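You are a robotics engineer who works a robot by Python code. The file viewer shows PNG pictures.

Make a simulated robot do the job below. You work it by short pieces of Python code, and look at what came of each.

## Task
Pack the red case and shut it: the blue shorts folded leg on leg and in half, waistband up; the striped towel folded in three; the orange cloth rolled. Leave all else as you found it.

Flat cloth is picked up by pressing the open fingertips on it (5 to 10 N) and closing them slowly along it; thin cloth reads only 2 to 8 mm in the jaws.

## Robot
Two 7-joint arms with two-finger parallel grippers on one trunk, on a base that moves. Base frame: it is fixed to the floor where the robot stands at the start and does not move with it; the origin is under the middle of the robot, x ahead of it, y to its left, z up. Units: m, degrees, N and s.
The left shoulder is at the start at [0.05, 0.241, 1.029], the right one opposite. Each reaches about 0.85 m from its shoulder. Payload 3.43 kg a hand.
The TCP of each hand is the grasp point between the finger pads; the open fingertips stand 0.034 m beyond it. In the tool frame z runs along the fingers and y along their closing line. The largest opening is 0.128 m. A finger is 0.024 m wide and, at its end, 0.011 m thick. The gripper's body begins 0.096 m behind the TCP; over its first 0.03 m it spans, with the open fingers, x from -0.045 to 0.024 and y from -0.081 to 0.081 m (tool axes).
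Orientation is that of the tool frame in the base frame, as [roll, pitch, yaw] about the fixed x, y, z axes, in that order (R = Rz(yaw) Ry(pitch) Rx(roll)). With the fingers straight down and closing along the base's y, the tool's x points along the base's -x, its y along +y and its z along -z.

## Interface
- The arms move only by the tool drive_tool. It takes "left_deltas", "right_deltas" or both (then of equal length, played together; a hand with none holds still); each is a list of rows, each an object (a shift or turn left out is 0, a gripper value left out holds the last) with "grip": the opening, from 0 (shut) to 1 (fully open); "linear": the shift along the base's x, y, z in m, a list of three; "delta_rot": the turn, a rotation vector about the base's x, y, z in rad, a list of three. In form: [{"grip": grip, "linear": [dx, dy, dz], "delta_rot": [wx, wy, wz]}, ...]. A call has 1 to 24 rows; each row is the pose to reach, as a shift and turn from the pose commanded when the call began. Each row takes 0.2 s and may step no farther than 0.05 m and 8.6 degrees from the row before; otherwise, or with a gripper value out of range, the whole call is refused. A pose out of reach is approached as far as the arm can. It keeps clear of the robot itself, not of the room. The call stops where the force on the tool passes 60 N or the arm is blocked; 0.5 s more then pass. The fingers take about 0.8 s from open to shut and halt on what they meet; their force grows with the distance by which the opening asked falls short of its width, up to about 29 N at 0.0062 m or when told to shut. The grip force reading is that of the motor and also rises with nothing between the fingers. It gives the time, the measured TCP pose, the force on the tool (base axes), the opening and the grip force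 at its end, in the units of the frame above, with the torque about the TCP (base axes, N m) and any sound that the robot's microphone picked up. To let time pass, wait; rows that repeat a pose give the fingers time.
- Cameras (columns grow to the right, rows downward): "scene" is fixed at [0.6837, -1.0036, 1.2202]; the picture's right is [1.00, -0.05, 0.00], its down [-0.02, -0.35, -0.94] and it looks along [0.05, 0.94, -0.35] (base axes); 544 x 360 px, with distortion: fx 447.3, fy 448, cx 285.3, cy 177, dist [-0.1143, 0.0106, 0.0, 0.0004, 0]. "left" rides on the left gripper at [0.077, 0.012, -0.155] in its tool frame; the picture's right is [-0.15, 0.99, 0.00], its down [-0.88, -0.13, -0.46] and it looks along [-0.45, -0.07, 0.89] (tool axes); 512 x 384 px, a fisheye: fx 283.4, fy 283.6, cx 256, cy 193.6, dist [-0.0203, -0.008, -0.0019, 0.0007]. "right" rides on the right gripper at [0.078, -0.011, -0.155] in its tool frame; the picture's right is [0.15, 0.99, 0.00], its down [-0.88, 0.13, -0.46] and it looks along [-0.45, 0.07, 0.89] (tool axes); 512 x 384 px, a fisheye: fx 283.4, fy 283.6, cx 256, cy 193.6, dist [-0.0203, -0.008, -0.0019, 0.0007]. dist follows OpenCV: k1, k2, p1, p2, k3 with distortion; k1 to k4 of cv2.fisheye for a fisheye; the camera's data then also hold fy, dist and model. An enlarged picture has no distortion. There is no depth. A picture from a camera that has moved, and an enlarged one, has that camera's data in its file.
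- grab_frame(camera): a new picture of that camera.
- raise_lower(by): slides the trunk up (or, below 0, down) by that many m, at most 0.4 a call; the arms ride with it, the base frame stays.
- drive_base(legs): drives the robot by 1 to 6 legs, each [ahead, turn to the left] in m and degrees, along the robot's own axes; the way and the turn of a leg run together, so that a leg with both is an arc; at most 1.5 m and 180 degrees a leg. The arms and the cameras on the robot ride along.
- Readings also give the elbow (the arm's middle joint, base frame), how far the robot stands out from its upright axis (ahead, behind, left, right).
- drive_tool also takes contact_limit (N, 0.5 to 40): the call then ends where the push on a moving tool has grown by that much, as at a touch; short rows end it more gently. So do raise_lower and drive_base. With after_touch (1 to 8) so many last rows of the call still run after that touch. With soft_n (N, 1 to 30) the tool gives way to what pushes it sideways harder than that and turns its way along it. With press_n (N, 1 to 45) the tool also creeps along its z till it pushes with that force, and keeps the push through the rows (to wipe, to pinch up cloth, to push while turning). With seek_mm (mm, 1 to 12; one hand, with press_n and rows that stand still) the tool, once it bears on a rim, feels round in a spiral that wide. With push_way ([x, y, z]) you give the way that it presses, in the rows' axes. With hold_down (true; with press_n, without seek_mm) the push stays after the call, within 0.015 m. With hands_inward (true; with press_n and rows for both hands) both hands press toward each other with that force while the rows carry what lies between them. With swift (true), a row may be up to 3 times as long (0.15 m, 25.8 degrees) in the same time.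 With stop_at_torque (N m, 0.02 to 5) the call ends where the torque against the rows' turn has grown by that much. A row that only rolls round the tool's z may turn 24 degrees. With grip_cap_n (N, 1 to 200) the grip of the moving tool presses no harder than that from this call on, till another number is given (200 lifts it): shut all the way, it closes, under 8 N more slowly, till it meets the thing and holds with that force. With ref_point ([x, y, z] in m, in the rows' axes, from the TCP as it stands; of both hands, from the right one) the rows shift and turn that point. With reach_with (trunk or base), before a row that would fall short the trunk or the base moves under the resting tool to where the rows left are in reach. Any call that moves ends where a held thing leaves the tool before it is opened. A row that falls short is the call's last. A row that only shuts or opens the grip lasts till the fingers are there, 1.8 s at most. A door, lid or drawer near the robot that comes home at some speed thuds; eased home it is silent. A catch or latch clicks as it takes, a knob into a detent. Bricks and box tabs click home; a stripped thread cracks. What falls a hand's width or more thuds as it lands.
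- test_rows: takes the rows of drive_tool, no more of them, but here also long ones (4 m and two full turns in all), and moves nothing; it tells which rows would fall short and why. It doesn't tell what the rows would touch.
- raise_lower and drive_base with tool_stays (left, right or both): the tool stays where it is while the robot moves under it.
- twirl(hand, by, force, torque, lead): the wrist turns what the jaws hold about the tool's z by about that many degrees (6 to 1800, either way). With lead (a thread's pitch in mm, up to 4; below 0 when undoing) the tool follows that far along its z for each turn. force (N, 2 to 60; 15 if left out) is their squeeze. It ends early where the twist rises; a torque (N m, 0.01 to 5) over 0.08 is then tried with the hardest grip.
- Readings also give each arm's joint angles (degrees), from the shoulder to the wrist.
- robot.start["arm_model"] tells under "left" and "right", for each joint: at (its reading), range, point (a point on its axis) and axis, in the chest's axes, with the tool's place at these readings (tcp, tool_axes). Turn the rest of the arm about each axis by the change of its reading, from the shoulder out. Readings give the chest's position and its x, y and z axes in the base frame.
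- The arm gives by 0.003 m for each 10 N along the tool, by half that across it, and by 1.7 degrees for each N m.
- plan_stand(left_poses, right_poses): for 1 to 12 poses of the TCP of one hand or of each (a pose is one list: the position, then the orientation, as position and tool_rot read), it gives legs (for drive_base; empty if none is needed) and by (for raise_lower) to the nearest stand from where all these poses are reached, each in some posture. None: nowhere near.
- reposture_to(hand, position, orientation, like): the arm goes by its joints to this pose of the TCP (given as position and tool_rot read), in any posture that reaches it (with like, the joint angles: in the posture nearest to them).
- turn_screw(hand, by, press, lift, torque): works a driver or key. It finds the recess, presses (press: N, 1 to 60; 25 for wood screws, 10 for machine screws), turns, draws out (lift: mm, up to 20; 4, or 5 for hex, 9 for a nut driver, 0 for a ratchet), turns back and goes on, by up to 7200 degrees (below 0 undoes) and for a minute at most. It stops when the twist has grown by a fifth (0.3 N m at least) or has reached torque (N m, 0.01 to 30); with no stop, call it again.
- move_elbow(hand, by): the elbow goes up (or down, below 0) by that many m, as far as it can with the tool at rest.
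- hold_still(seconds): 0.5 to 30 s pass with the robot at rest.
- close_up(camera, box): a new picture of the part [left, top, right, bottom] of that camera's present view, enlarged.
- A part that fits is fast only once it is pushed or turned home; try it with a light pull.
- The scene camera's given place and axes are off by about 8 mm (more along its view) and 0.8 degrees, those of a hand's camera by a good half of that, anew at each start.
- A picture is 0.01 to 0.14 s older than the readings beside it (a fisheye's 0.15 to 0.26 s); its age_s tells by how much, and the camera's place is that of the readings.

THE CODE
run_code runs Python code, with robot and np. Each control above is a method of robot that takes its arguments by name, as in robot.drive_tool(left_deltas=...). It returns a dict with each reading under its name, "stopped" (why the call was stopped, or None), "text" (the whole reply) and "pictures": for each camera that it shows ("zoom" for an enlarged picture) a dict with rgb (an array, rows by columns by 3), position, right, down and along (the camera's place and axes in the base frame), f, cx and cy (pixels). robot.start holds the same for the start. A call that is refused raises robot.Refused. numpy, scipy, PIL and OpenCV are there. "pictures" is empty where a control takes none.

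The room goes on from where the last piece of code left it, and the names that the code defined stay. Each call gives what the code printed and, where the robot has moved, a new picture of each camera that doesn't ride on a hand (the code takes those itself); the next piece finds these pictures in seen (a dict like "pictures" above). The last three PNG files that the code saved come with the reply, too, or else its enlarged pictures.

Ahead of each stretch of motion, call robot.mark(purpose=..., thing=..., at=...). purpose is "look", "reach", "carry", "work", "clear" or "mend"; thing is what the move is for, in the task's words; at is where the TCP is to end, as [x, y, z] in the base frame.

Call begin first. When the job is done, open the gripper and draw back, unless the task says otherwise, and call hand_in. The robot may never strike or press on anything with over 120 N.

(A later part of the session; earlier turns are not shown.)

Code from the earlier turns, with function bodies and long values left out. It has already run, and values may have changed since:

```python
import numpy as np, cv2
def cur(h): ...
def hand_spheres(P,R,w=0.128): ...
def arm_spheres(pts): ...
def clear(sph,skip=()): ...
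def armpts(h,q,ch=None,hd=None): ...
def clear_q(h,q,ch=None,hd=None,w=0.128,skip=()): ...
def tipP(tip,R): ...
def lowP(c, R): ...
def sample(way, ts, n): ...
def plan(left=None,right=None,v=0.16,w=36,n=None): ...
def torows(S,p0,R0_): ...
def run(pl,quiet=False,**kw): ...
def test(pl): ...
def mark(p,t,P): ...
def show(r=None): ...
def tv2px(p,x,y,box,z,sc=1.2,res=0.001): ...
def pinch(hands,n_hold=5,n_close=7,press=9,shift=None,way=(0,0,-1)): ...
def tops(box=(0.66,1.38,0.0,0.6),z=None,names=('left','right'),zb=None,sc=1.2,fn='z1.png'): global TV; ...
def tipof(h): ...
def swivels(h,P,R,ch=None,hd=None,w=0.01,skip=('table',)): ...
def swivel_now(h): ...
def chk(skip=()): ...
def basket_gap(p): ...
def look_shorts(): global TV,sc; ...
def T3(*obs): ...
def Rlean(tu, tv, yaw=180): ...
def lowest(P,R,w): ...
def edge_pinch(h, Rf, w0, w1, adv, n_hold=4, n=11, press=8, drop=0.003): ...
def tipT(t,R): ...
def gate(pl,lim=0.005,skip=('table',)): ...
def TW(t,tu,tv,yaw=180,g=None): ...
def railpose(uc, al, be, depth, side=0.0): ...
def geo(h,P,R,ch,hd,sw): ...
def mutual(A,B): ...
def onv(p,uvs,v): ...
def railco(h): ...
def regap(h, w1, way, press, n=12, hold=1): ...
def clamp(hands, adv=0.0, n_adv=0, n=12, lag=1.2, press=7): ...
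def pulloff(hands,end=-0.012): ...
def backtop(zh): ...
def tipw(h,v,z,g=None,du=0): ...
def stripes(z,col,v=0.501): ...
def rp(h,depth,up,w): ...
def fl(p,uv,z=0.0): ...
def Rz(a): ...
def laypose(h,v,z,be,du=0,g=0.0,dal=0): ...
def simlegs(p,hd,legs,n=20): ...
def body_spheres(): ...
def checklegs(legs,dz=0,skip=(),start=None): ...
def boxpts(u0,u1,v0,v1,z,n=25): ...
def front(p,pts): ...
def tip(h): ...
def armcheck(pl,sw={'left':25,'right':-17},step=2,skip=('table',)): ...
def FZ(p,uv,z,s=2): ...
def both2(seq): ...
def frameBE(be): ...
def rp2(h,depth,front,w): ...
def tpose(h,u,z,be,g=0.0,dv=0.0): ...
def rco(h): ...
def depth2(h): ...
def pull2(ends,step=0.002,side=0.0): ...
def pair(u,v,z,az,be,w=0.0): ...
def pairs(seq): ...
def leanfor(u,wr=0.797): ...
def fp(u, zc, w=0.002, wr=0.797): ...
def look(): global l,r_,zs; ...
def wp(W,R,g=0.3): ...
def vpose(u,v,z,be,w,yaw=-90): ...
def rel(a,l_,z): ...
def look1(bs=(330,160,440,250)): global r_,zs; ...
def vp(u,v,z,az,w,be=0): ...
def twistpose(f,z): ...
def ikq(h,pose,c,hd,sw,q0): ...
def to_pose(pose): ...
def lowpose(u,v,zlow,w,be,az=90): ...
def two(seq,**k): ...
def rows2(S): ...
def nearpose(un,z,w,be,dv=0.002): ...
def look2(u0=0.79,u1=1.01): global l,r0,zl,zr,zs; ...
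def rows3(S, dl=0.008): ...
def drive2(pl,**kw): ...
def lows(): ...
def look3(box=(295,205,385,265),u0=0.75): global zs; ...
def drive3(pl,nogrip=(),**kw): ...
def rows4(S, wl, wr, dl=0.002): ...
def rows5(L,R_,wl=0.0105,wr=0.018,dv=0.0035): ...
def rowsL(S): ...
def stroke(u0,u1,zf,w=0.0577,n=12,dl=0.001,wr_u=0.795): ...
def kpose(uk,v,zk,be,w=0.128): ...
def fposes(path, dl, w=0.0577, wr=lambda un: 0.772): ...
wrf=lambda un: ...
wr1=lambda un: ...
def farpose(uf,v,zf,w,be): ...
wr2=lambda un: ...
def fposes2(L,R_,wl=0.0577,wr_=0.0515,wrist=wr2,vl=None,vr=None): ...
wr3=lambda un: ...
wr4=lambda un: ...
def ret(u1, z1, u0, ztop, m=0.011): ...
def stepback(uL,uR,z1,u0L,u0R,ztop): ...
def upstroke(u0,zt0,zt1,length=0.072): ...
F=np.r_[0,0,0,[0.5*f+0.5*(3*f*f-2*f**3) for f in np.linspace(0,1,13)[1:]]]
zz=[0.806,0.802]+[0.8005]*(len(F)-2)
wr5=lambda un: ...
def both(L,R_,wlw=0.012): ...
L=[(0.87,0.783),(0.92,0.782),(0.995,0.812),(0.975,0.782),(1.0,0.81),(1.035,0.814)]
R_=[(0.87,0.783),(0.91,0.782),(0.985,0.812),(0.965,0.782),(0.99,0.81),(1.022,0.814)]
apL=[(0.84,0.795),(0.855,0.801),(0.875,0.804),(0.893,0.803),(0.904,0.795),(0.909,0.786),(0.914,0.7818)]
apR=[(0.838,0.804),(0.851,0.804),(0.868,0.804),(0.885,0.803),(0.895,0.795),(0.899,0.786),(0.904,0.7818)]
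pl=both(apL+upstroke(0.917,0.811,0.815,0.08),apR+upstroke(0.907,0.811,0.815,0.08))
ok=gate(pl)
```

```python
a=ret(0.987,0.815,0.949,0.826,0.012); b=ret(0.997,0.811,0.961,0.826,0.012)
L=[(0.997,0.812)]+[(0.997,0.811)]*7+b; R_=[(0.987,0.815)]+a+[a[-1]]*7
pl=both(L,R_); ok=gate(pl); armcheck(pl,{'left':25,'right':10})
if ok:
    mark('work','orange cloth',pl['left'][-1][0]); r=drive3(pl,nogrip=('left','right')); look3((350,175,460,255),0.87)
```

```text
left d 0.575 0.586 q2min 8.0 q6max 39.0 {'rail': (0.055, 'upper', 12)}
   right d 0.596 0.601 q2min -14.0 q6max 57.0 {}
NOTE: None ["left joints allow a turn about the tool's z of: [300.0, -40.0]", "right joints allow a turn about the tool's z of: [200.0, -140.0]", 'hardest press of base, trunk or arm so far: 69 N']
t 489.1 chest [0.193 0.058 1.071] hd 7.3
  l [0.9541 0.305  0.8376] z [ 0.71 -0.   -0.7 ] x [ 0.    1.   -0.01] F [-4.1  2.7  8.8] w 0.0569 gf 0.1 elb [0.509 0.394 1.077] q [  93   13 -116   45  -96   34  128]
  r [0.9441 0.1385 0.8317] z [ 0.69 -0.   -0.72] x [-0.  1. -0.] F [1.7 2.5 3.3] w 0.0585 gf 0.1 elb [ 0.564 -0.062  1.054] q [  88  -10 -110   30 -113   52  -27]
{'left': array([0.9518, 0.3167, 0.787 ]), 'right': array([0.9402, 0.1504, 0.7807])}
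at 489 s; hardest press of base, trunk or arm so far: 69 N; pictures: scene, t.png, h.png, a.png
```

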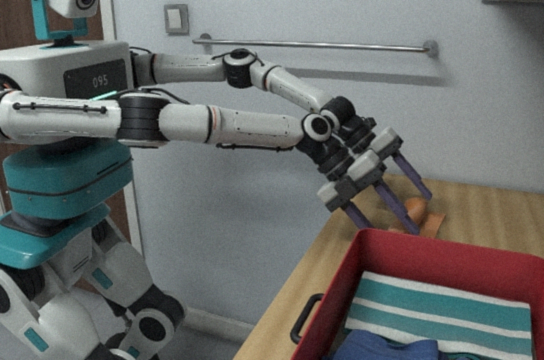

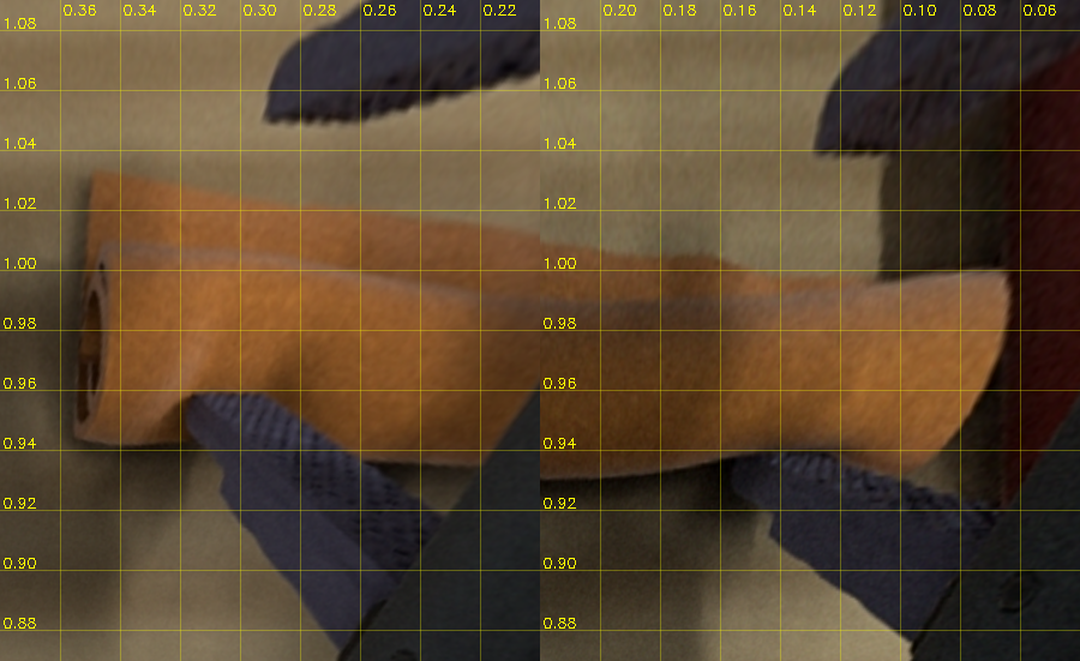

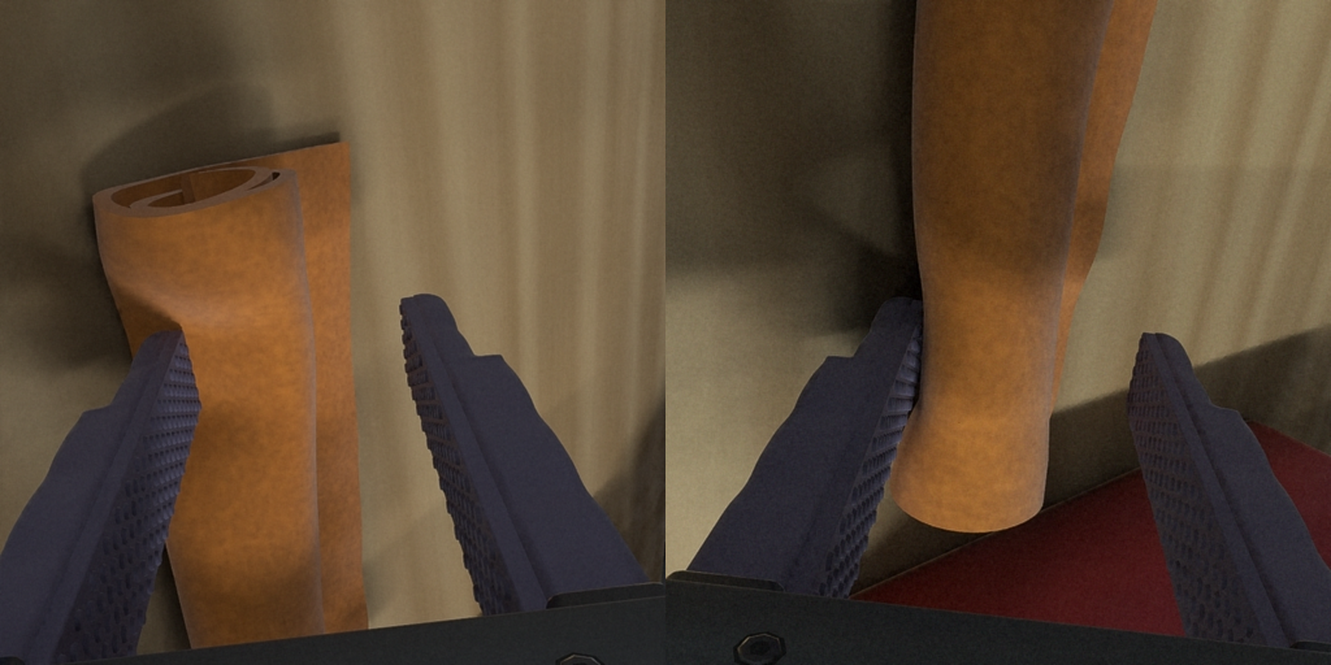

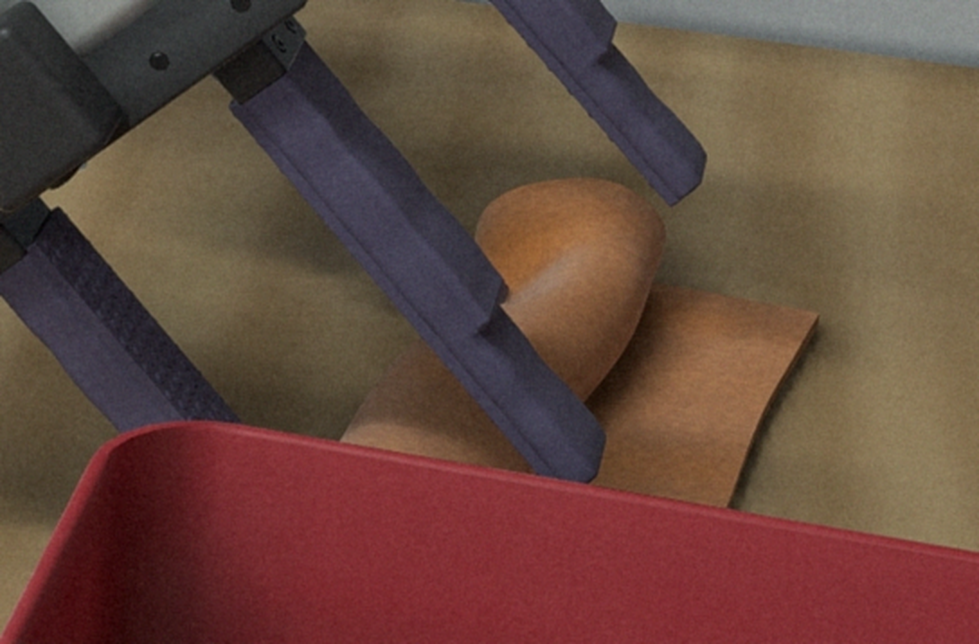

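```python
pl=both([(0.959,0.7868)],[(0.951,0.786),(0.955,0.792),(0.959,0.798),(0.961,0.802),(0.960,0.798),(0.959,0.793)]); pl={'right':pl['right']}; ok=gate(pl)
if ok:
    mark('work','orange cloth',pl['right'][-1][0]); r=drive3(pl,nogrip=('right',))
    pl={'right':both([(0.959,0.7868)],[(0.958,0.7895),(0.958,0.788),(0.958,0.7875),(0.958,0.7875)])['right']}
    r=drive3(pl,nogrip=('right',),press_n=8,push_way=[0,0,-1]); look3((350,175,460,255),0.87)
```

```text
NOTE: None ["right joints allow a turn about the tool's z of: [200.0, -150.0]", 'hardest press of base, trunk or arm so far: 69 N']
t 490.7 chest [0.193 0.058 1.071] hd 7.3
  l [0.9542 0.305  0.8375] z [ 0.71 -0.   -0.7 ] x [ 0.    1.   -0.01] F [-4.5  2.2  9.1] w 0.0569 gf 0.0 elb [0.51  0.393 1.077] q [  93   13 -116   45  -96   34  128]
  r [0.9542 0.138  0.8445] z [ 0.73 -0.   -0.68] x [-0.  1. -0.] F [3.2 1.7 3.7] w 0.0585 gf 0.1 elb [ 0.563 -0.061  1.057] q [  89  -11 -111   30 -115   51  -25]
{'left': array([0.9519, 0.3168, 0.7869]), 'right': array([0.9531, 0.1499, 0.7933])}
NOTE: None ["right joints allow a turn about the tool's z of: [200.0, -150.0]", 'hardest press of base, trunk or arm so far: 69 N']
t 491.7 chest [0.193 0.058 1.071] hd 7.3
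  l [0.9542 0.3049 0.8375] z [ 0.71 -0.   -0.7 ] x [ 0.    1.   -0.01] F [-4.8  2.9  8.7] w 0.0569 gf 0.0 elb [0.51  0.393 1.077] q [  93   13 -116   45  -96   34  128]
  r [0.9532 0.1376 0.8356] z [ 0.73  0.   -0.69] x [-0.  1.  0.] F [2.  1.7 3.5] w 0.0585 gf 0.0 elb [ 0.563 -0.061  1.052] q [  88  -11 -111   29 -115   50  -25]
{'left': array([0.9519, 0.3167, 0.7869]), 'right': array([0.9517, 0.1258, 0.7844])}
at 492 s; hardest press of base, trunk or arm so far: 69 N; pictures: scene, t.png, h.png, a.png
```

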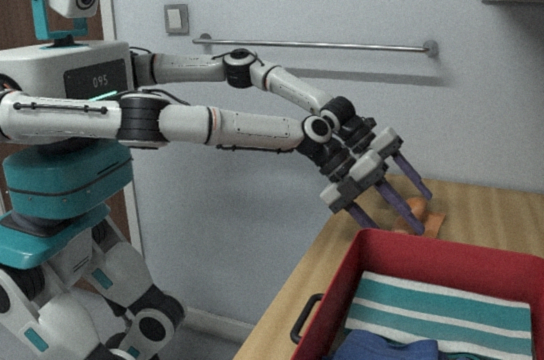

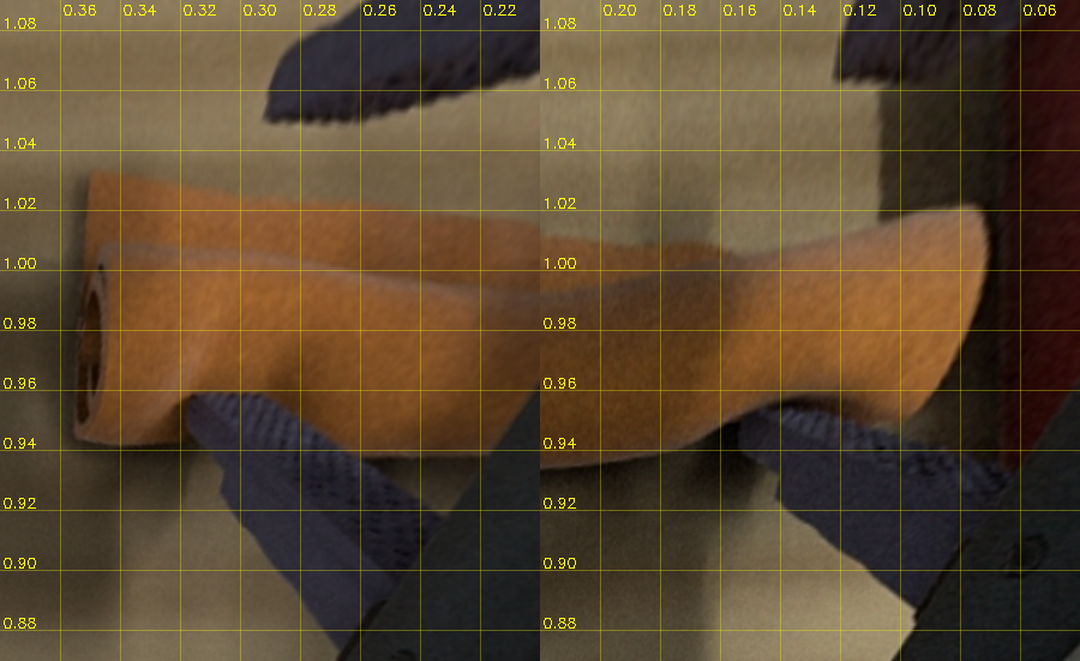

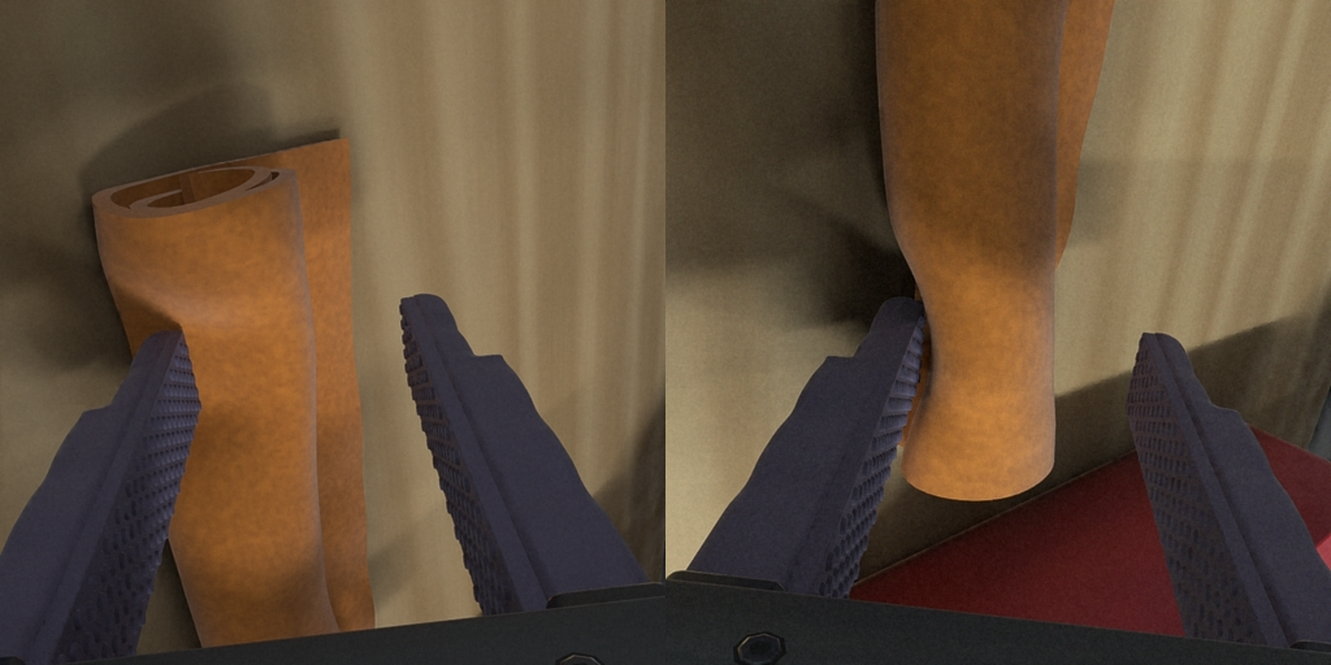

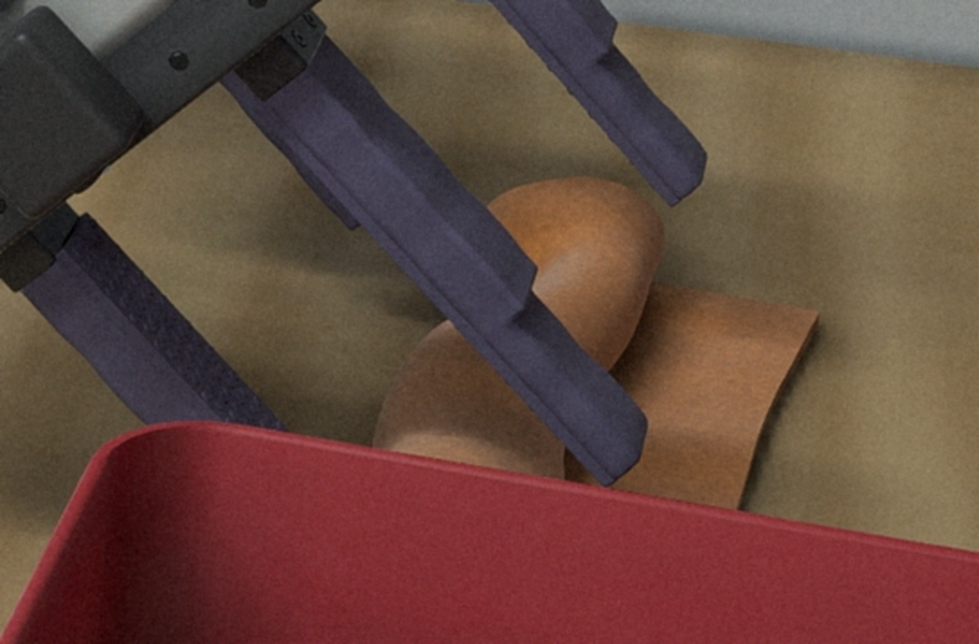

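```python
pl={'right':both([(0.959,0.7868)],[(0.952,0.786),(0.944,0.792),(0.937,0.802),(0.934,0.814),(0.935,0.826)])['right']}; ok=gate(pl)
if ok:
    mark('mend','orange cloth',pl['right'][-1][0]); r=drive3(pl,nogrip=('right',)); look3((340,175,450,255),0.86)
```

```text
NOTE: None ["right joints allow a turn about the tool's z of: [200.0, -140.0]", 'hardest press of base, trunk or arm so far: 69 N']
t 493.3 chest [0.193 0.058 1.071] hd 7.3
  l [0.9542 0.3049 0.8376] z [ 0.71 -0.   -0.7 ] x [ 0.    1.   -0.01] F [-4.5  2.8  8.8] w 0.0569 gf 0.1 elb [0.509 0.394 1.077] q [  93   13 -116   45  -96   34  128]
  r [0.9339 0.1387 0.8772] z [ 0.65 -0.   -0.76] x [-0.  1. -0.] F [2.3 1.6 2.9] w 0.0585 gf 0.1 elb [ 0.567 -0.071  1.084] q [  94   -8 -107   34 -108   59  -30]
{'left': array([0.9519, 0.3167, 0.787 ]), 'right': array([0.9272, 0.1505, 0.8264])}
at 493 s; hardest press of base, trunk or arm so far: 69 N; pictures: scene, t.png, h.png, a.png
```

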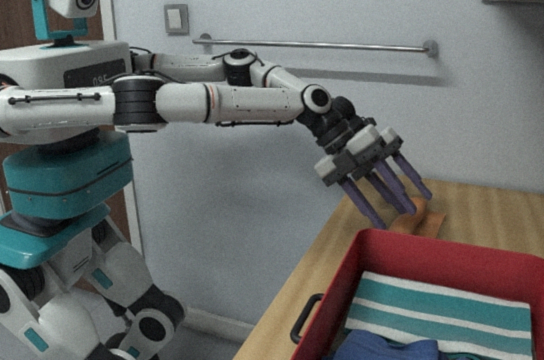

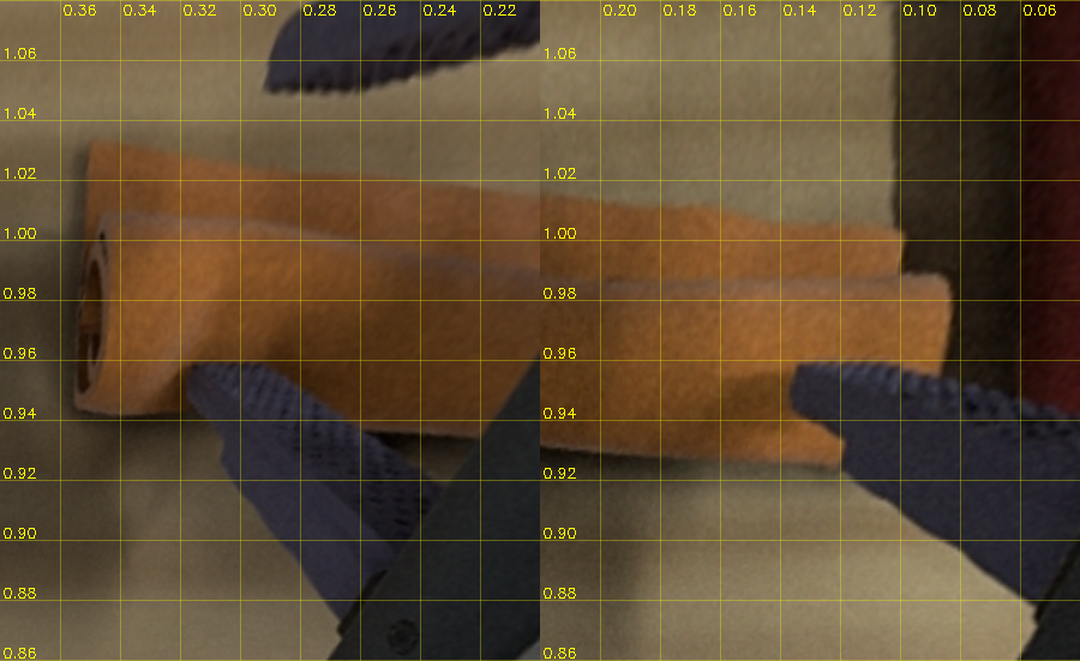

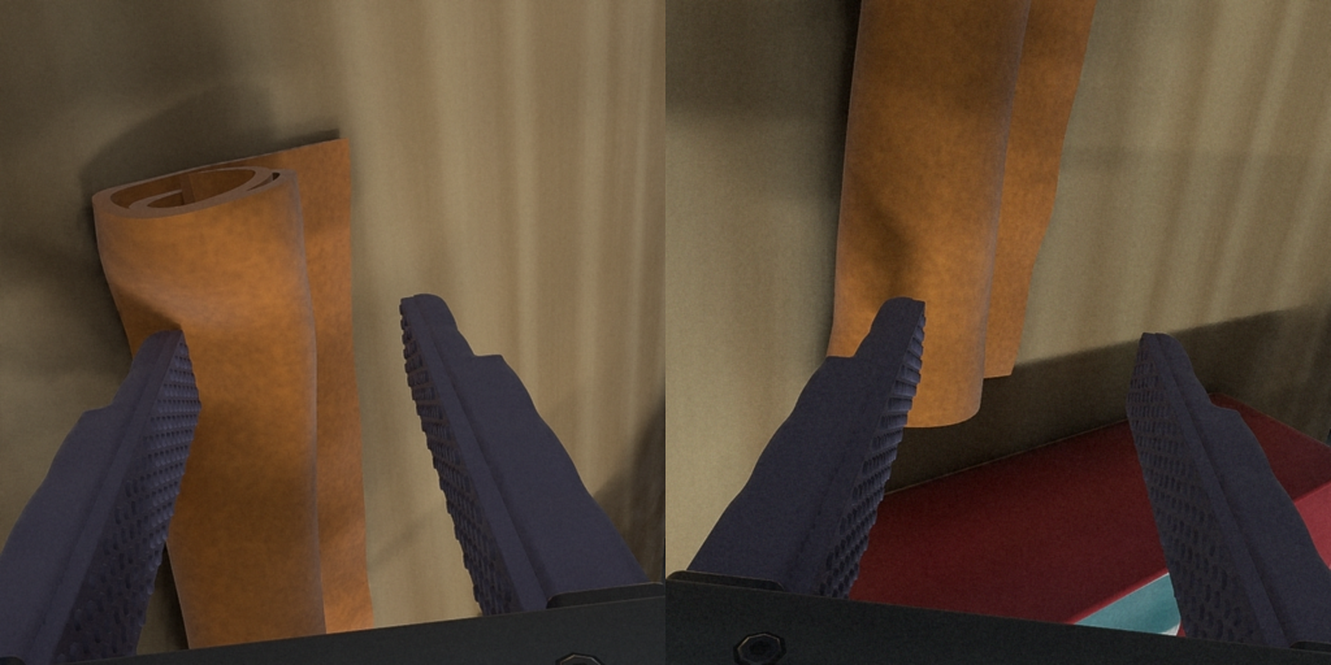

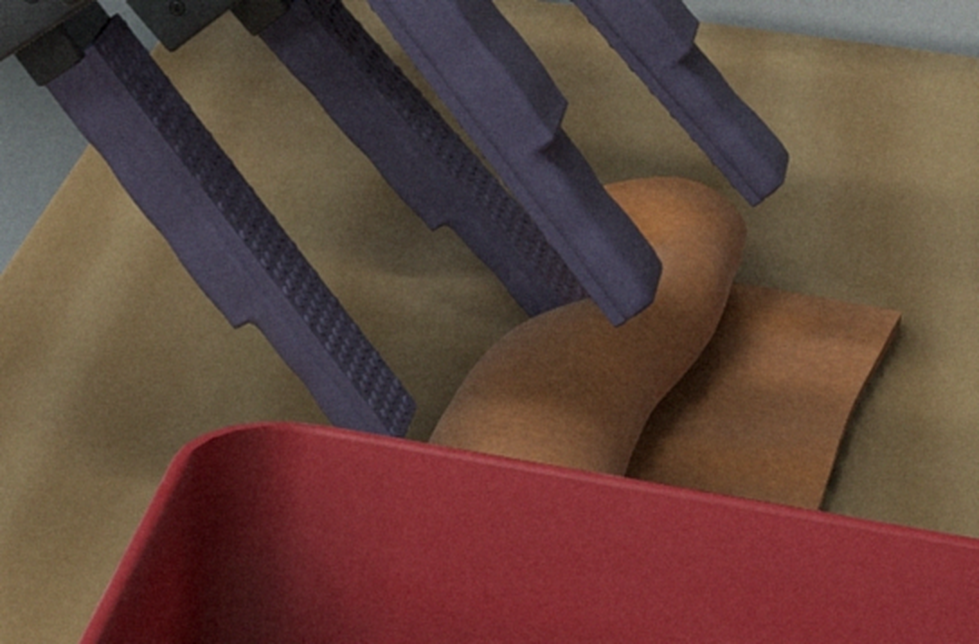

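```python
pl={'right':both([(0.959,0.7868)],[(0.941,0.824),(0.945,0.817),(0.946,0.808),(0.946,0.799),(0.946,0.794)])['right']}; ok=gate(pl)
if ok:
    mark('work','orange cloth',pl['right'][-1][0]); r=drive3(pl,nogrip=('right',))
    pl={'right':both([(0.959,0.7868)],[(0.946,0.791),(0.946,0.789),(0.946,0.788),(0.946,0.788),(0.946,0.788)])['right']}
    r=drive3(pl,nogrip=('right',),press_n=9,push_way=[0,0,-1]); look3((340,175,450,255),0.86)
```

```text
NOTE: None ["right joints allow a turn about the tool's z of: [200.0, -140.0]", 'hardest press of base, trunk or arm so far: 69 N']
t 494.8 chest [0.193 0.058 1.071] hd 7.3
  l [0.9542 0.3049 0.8376] z [ 0.71 -0.   -0.7 ] x [ 0.    1.   -0.01] F [-4.1  3.4  8.7] w 0.0569 gf 0.0 elb [0.51  0.393 1.077] q [  93   13 -116   45  -96   34  128]
  r [0.9435 0.1375 0.8449] z [ 0.69  0.   -0.73] x [0. 1. 0.] F [2.8 0.6 4.3] w 0.0581 gf 0.1 elb [ 0.565 -0.064  1.062] q [  90  -10 -109   31 -112   54  -27]
{'left': array([0.9519, 0.3167, 0.787 ]), 'right': array([0.9392, 0.1257, 0.794 ])}
NOTE: None ["right joints allow a turn about the tool's z of: [200.0, -140.0]", 'hardest press of base, trunk or arm so far: 69 N']
t 496.0 chest [0.192 0.058 1.071] hd 7.3
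  l [0.954  0.305  0.8376] z [ 0.71 -0.   -0.7 ] x [ 0.  1. -0.] F [-3.6  3.2  8. ] w 0.0569 gf 0.0 elb [0.51  0.393 1.077] q [  93   13 -116   45  -96   34  128]
  r [0.9439 0.1379 0.8405] z [ 0.69 -0.   -0.72] x [ 0.  1. -0.] F [1.7 1.  8.9] w 0.0577 gf 0.1 elb [ 0.564 -0.063  1.059] q [  89  -10 -110   30 -112   53  -27]
{'left': array([0.9518, 0.3168, 0.787 ]), 'right': array([0.9401, 0.1259, 0.7898])}
at 496 s; hardest press of base, trunk or arm so far: 69 N; pictures: scene, t.png, h.png, a.png
```

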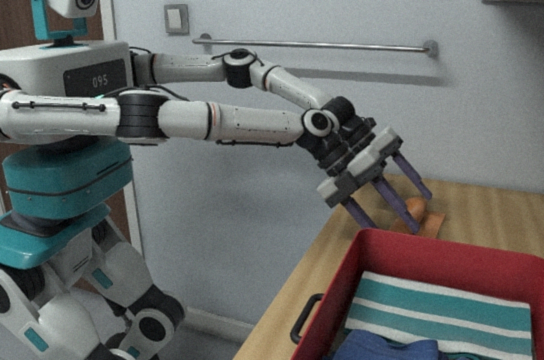

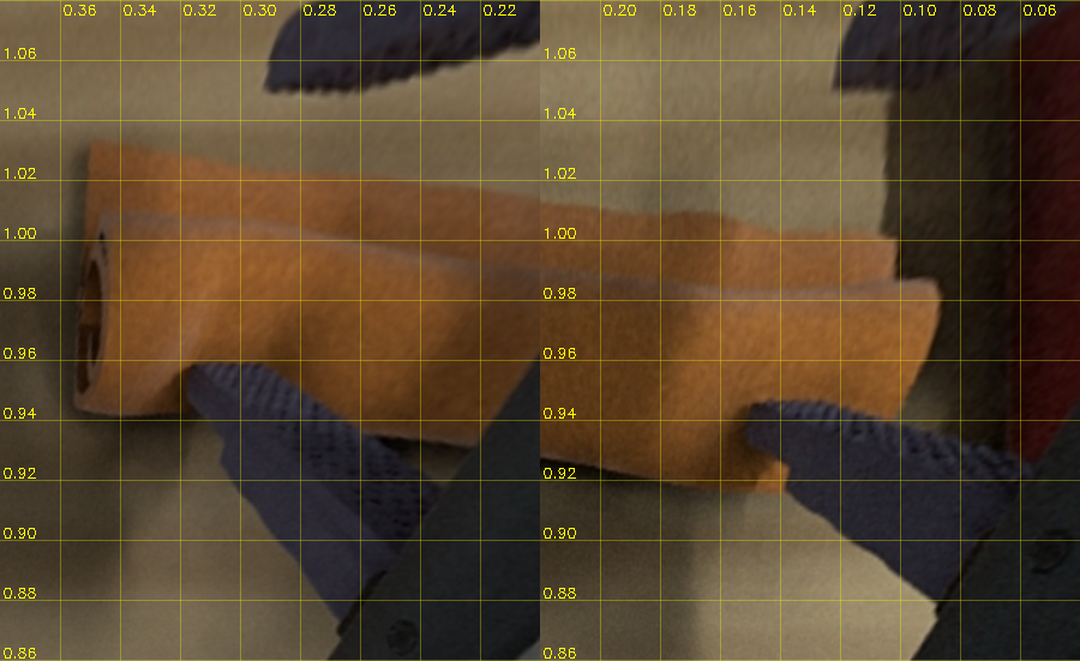

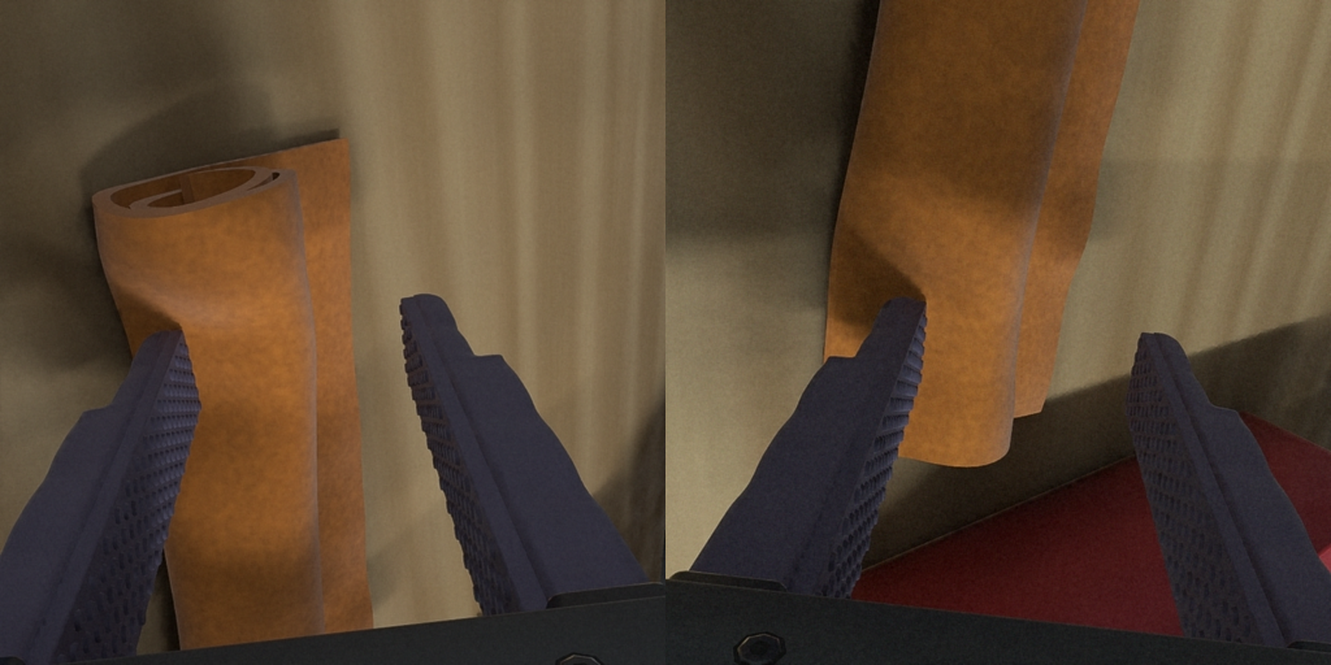

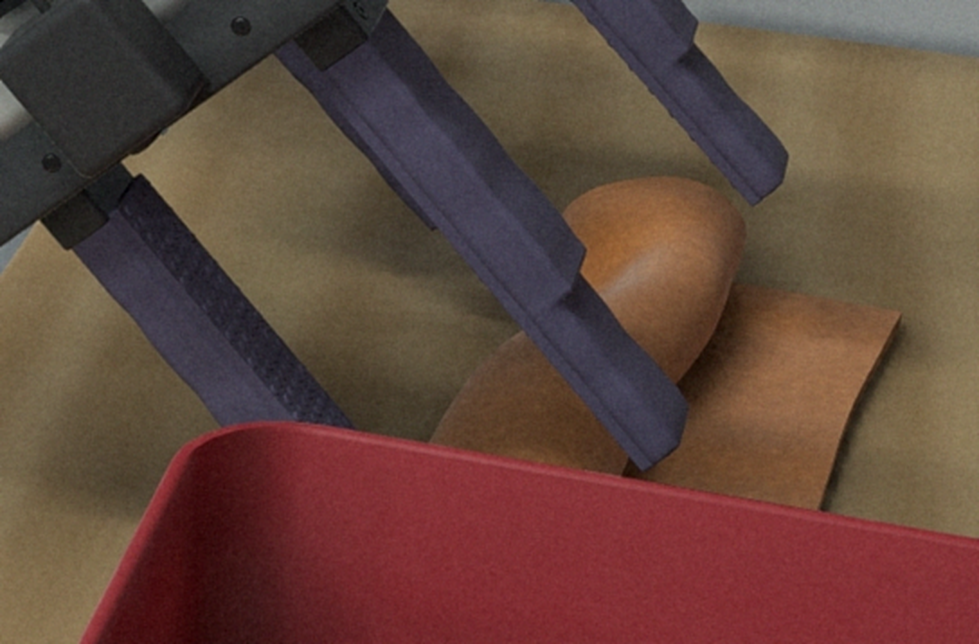

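```python
def dragto(uL,uR,n,press=8):
    lo=lows(); b={h:np.degrees(np.arcsin(cur(h)[1][0,2])) for h in lo}
    uL0=lo['left'][0]+0.009*np.cos(np.radians(b['left'])); uR0=lo['right'][0]+0.009*np.cos(np.radians(b['right']))
    F=[0.5*f+0.5*(3*f*f-2*f**3) for f in np.linspace(0,1,n+1)[1:]]
    pl=both([(uL0+(uL-uL0)*f,lo['left'][2]-0.002) for f in F],[(uR0+(uR-uR0)*f,lo['right'][2]-0.002) for f in F])
    if gate(pl):
        mark('carry','orange cloth',pl['left'][-1][0]); return drive3(pl,nogrip=('left','right'),press_n=press,push_way=[0,0,-1])
r=dragto(0.92,0.915,5); look3((330,175,440,255),0.83)
```

```text
NOTE: None ["left joints allow a turn about the tool's z of: [290.0, -50.0]", "right joints allow a turn about the tool's z of: [210.0, -140.0]", 'hardest press of base, trunk or arm so far: 69 N']
t 497.5 chest [0.193 0.058 1.071] hd 7.3
  l [0.9261 0.3054 0.8311] z [ 0.61  0.   -0.8 ] x [-0.  1.  0.] F [2.  3.3 5.6] w 0.0566 gf 0.0 elb [0.507 0.402 1.086] q [  94   14 -114   48  -91   43  124]
  r [0.9192 0.1384 0.8371] z [ 0.59  0.   -0.8 ] x [-0.  1. -0.] F [2.3 1.9 6.5] w 0.0577 gf 0.1 elb [ 0.567 -0.07   1.067] q [  90   -9 -106   33 -107   59  -31]
{'left': array([0.917 , 0.2934, 0.7814]), 'right': array([0.9089, 0.1503, 0.7873])}
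at 497 s; hardest press of base, trunk or arm so far: 69 N; pictures: scene, t.png, h.png, a.png
```

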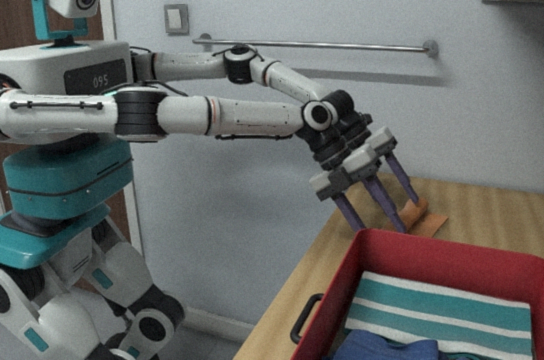

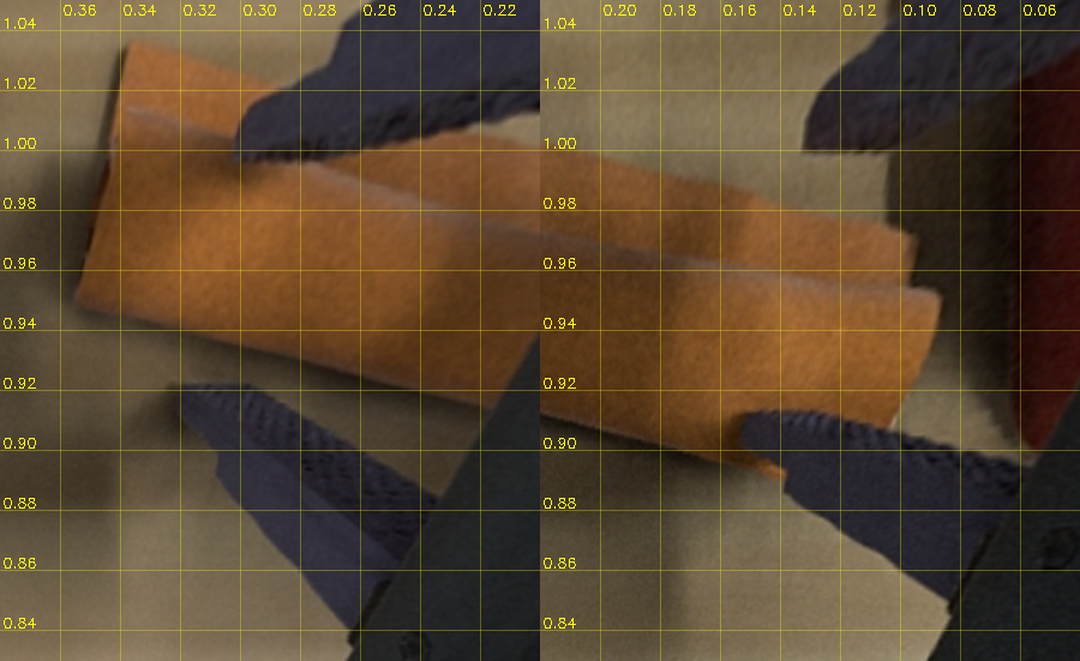

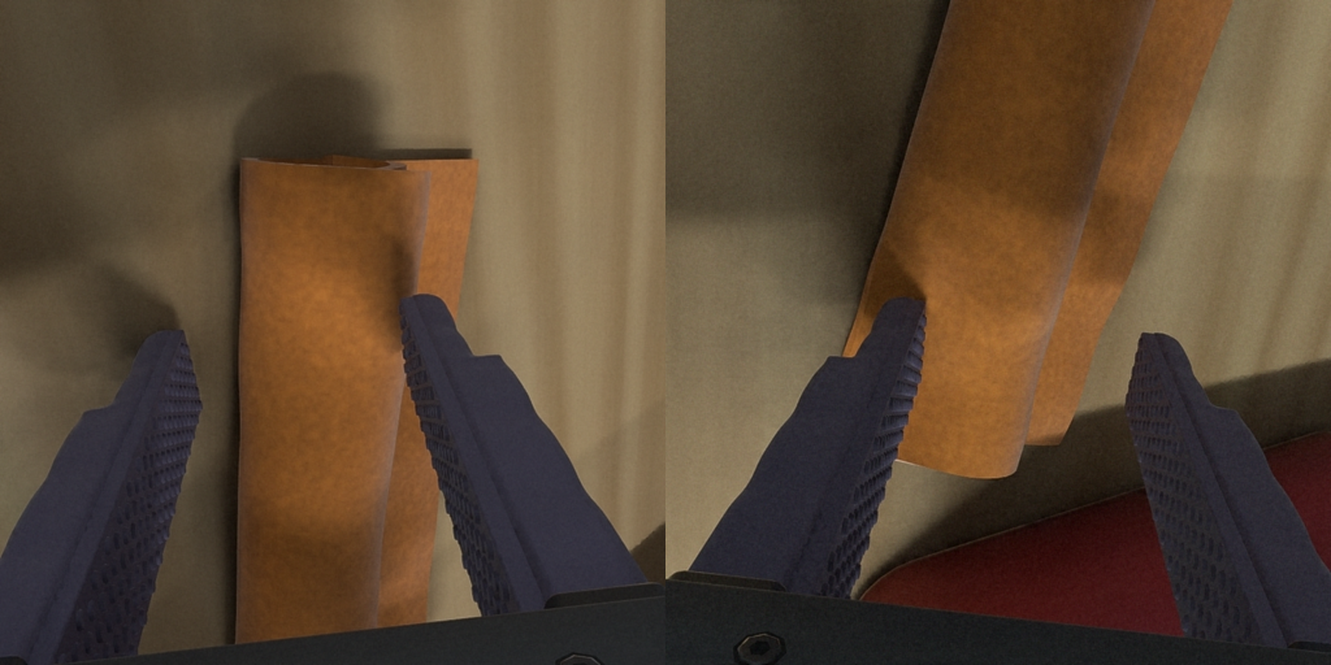

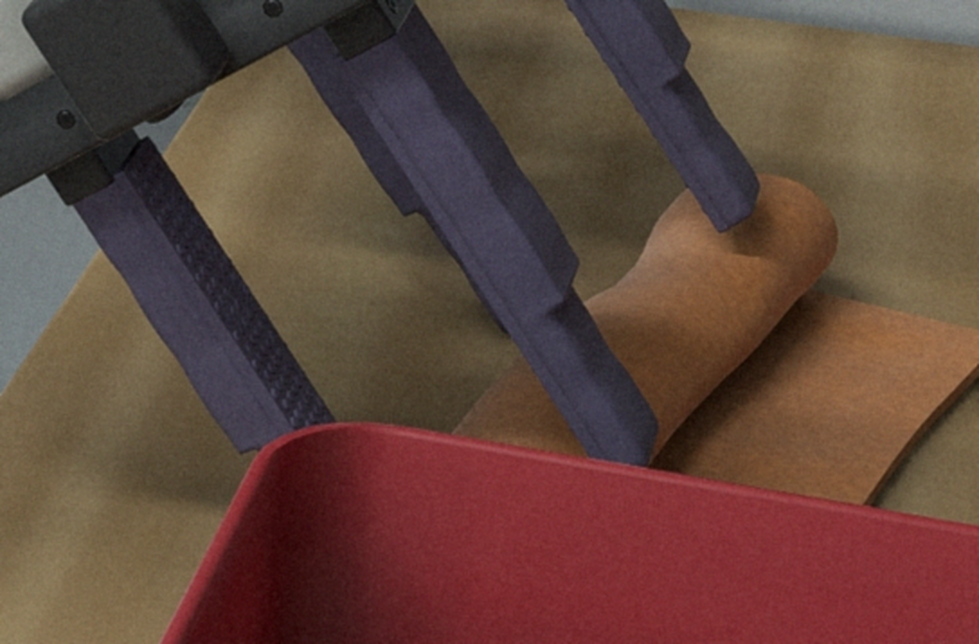

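```python
pl={'left':both([(0.923,0.792),(0.926,0.806),(0.935,0.82),(0.949,0.828),(0.961,0.827),(0.965,0.817),(0.965,0.806),(0.965,0.797)],[(0.915,0.788)])['left']}; ok=gate(pl)
if ok:
    mark('mend','orange cloth',pl['left'][-1][0]); r=drive3(pl,nogrip=('left',))
    pl={'left':both([(0.965,0.794),(0.965,0.792),(0.965,0.791),(0.965,0.791),(0.965,0.791)],[(0.915,0.788)])['left']}
    r=drive3(pl,nogrip=('left',),press_n=6,push_way=[0,0,-1])
    lo=lows(); F=[0.12,0.35,0.62,0.86,1]
    pl={'left':both([(0.965-0.046*f,lo['left'][2]-0.0015) for f in F],[(0.915,0.788)])['left']}
    mark('mend','orange cloth',pl['left'][-1][0]); r=drive3(pl,nogrip=('left',),press_n=6,push_way=[0,0,-1]); look3((330,175,440,255),0.83)
```

```text
NOTE: None ["left joints allow a turn about the tool's z of: [300.0, -40.0]", 'hardest press of base, trunk or arm so far: 69 N']
t 499.5 chest [0.193 0.058 1.071] hd 7.3
  l [0.9581 0.3051 0.846 ] z [ 0.72 -0.   -0.7 ] x [0. 1. 0.] F [-1.3  3.9  3.1] w 0.0573 gf 0.1 elb [0.51  0.393 1.079] q [  93   13 -115   44  -97   35  128]
  r [0.9192 0.1385 0.8369] z [ 0.59 -0.   -0.81] x [-0.  1. -0.] F [3.  1.9 5.7] w 0.0577 gf 0.0 elb [ 0.567 -0.07   1.067] q [  90   -9 -106   33 -107   59  -31]
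{'left': array([0.9562, 0.2931, 0.7953]), 'right': array([0.9088, 0.1504, 0.7871])}
NOTE: None ["left joints allow a turn about the tool's z of: [300.0, -40.0]", 'hardest press of base, trunk or arm so far: 69 N']
t 500.7 chest [0.193 0.058 1.071] hd 7.3
  l [0.96   0.3047 0.844 ] z [ 0.72 -0.   -0.69] x [0. 1. 0.] F [-3.4  3.9  5.9] w 0.0573 gf 0.0 elb [0.511 0.39  1.076] q [  92   12 -115   43  -97   34  127]
  r [0.9187 0.1385 0.8372] z [ 0.59  0.   -0.81] x [-0.  1. -0.] F [3.2 2.4 4.8] w 0.0577 gf 0.0 elb [ 0.567 -0.07   1.067] q [  90   -9 -106   33 -107   59  -31]
{'left': array([0.9584, 0.2928, 0.7933]), 'right': array([0.9083, 0.1504, 0.7874])}
NOTE: None ["left joints allow a turn about the tool's z of: [290.0, -50.0]", 'hardest press of base, trunk or arm so far: 69 N']
t 502.2 chest [0.193 0.058 1.071] hd 7.3
  l [0.9229 0.3046 0.8425] z [ 0.6 -0.  -0.8] x [-0.01  1.   -0.01] F [1.4 2.8 5.9] w 0.0569 gf 0.0 elb [0.505 0.406 1.091] q [  95   15 -113   50  -92   44  125]
  r [0.9188 0.1386 0.8371] z [ 0.59  0.   -0.81] x [-0.  1. -0.] F [2.8 2.7 5.8] w 0.0577 gf 0.0 elb [ 0.567 -0.07   1.067] q [  90   -9 -106   33 -107   59  -31]
{'left': array([0.9134, 0.3163, 0.7927]), 'right': array([0.9084, 0.1505, 0.7873])}
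at 502 s; hardest press of base, trunk or arm so far: 69 N; pictures: scene, t.png, h.png, a.png
```

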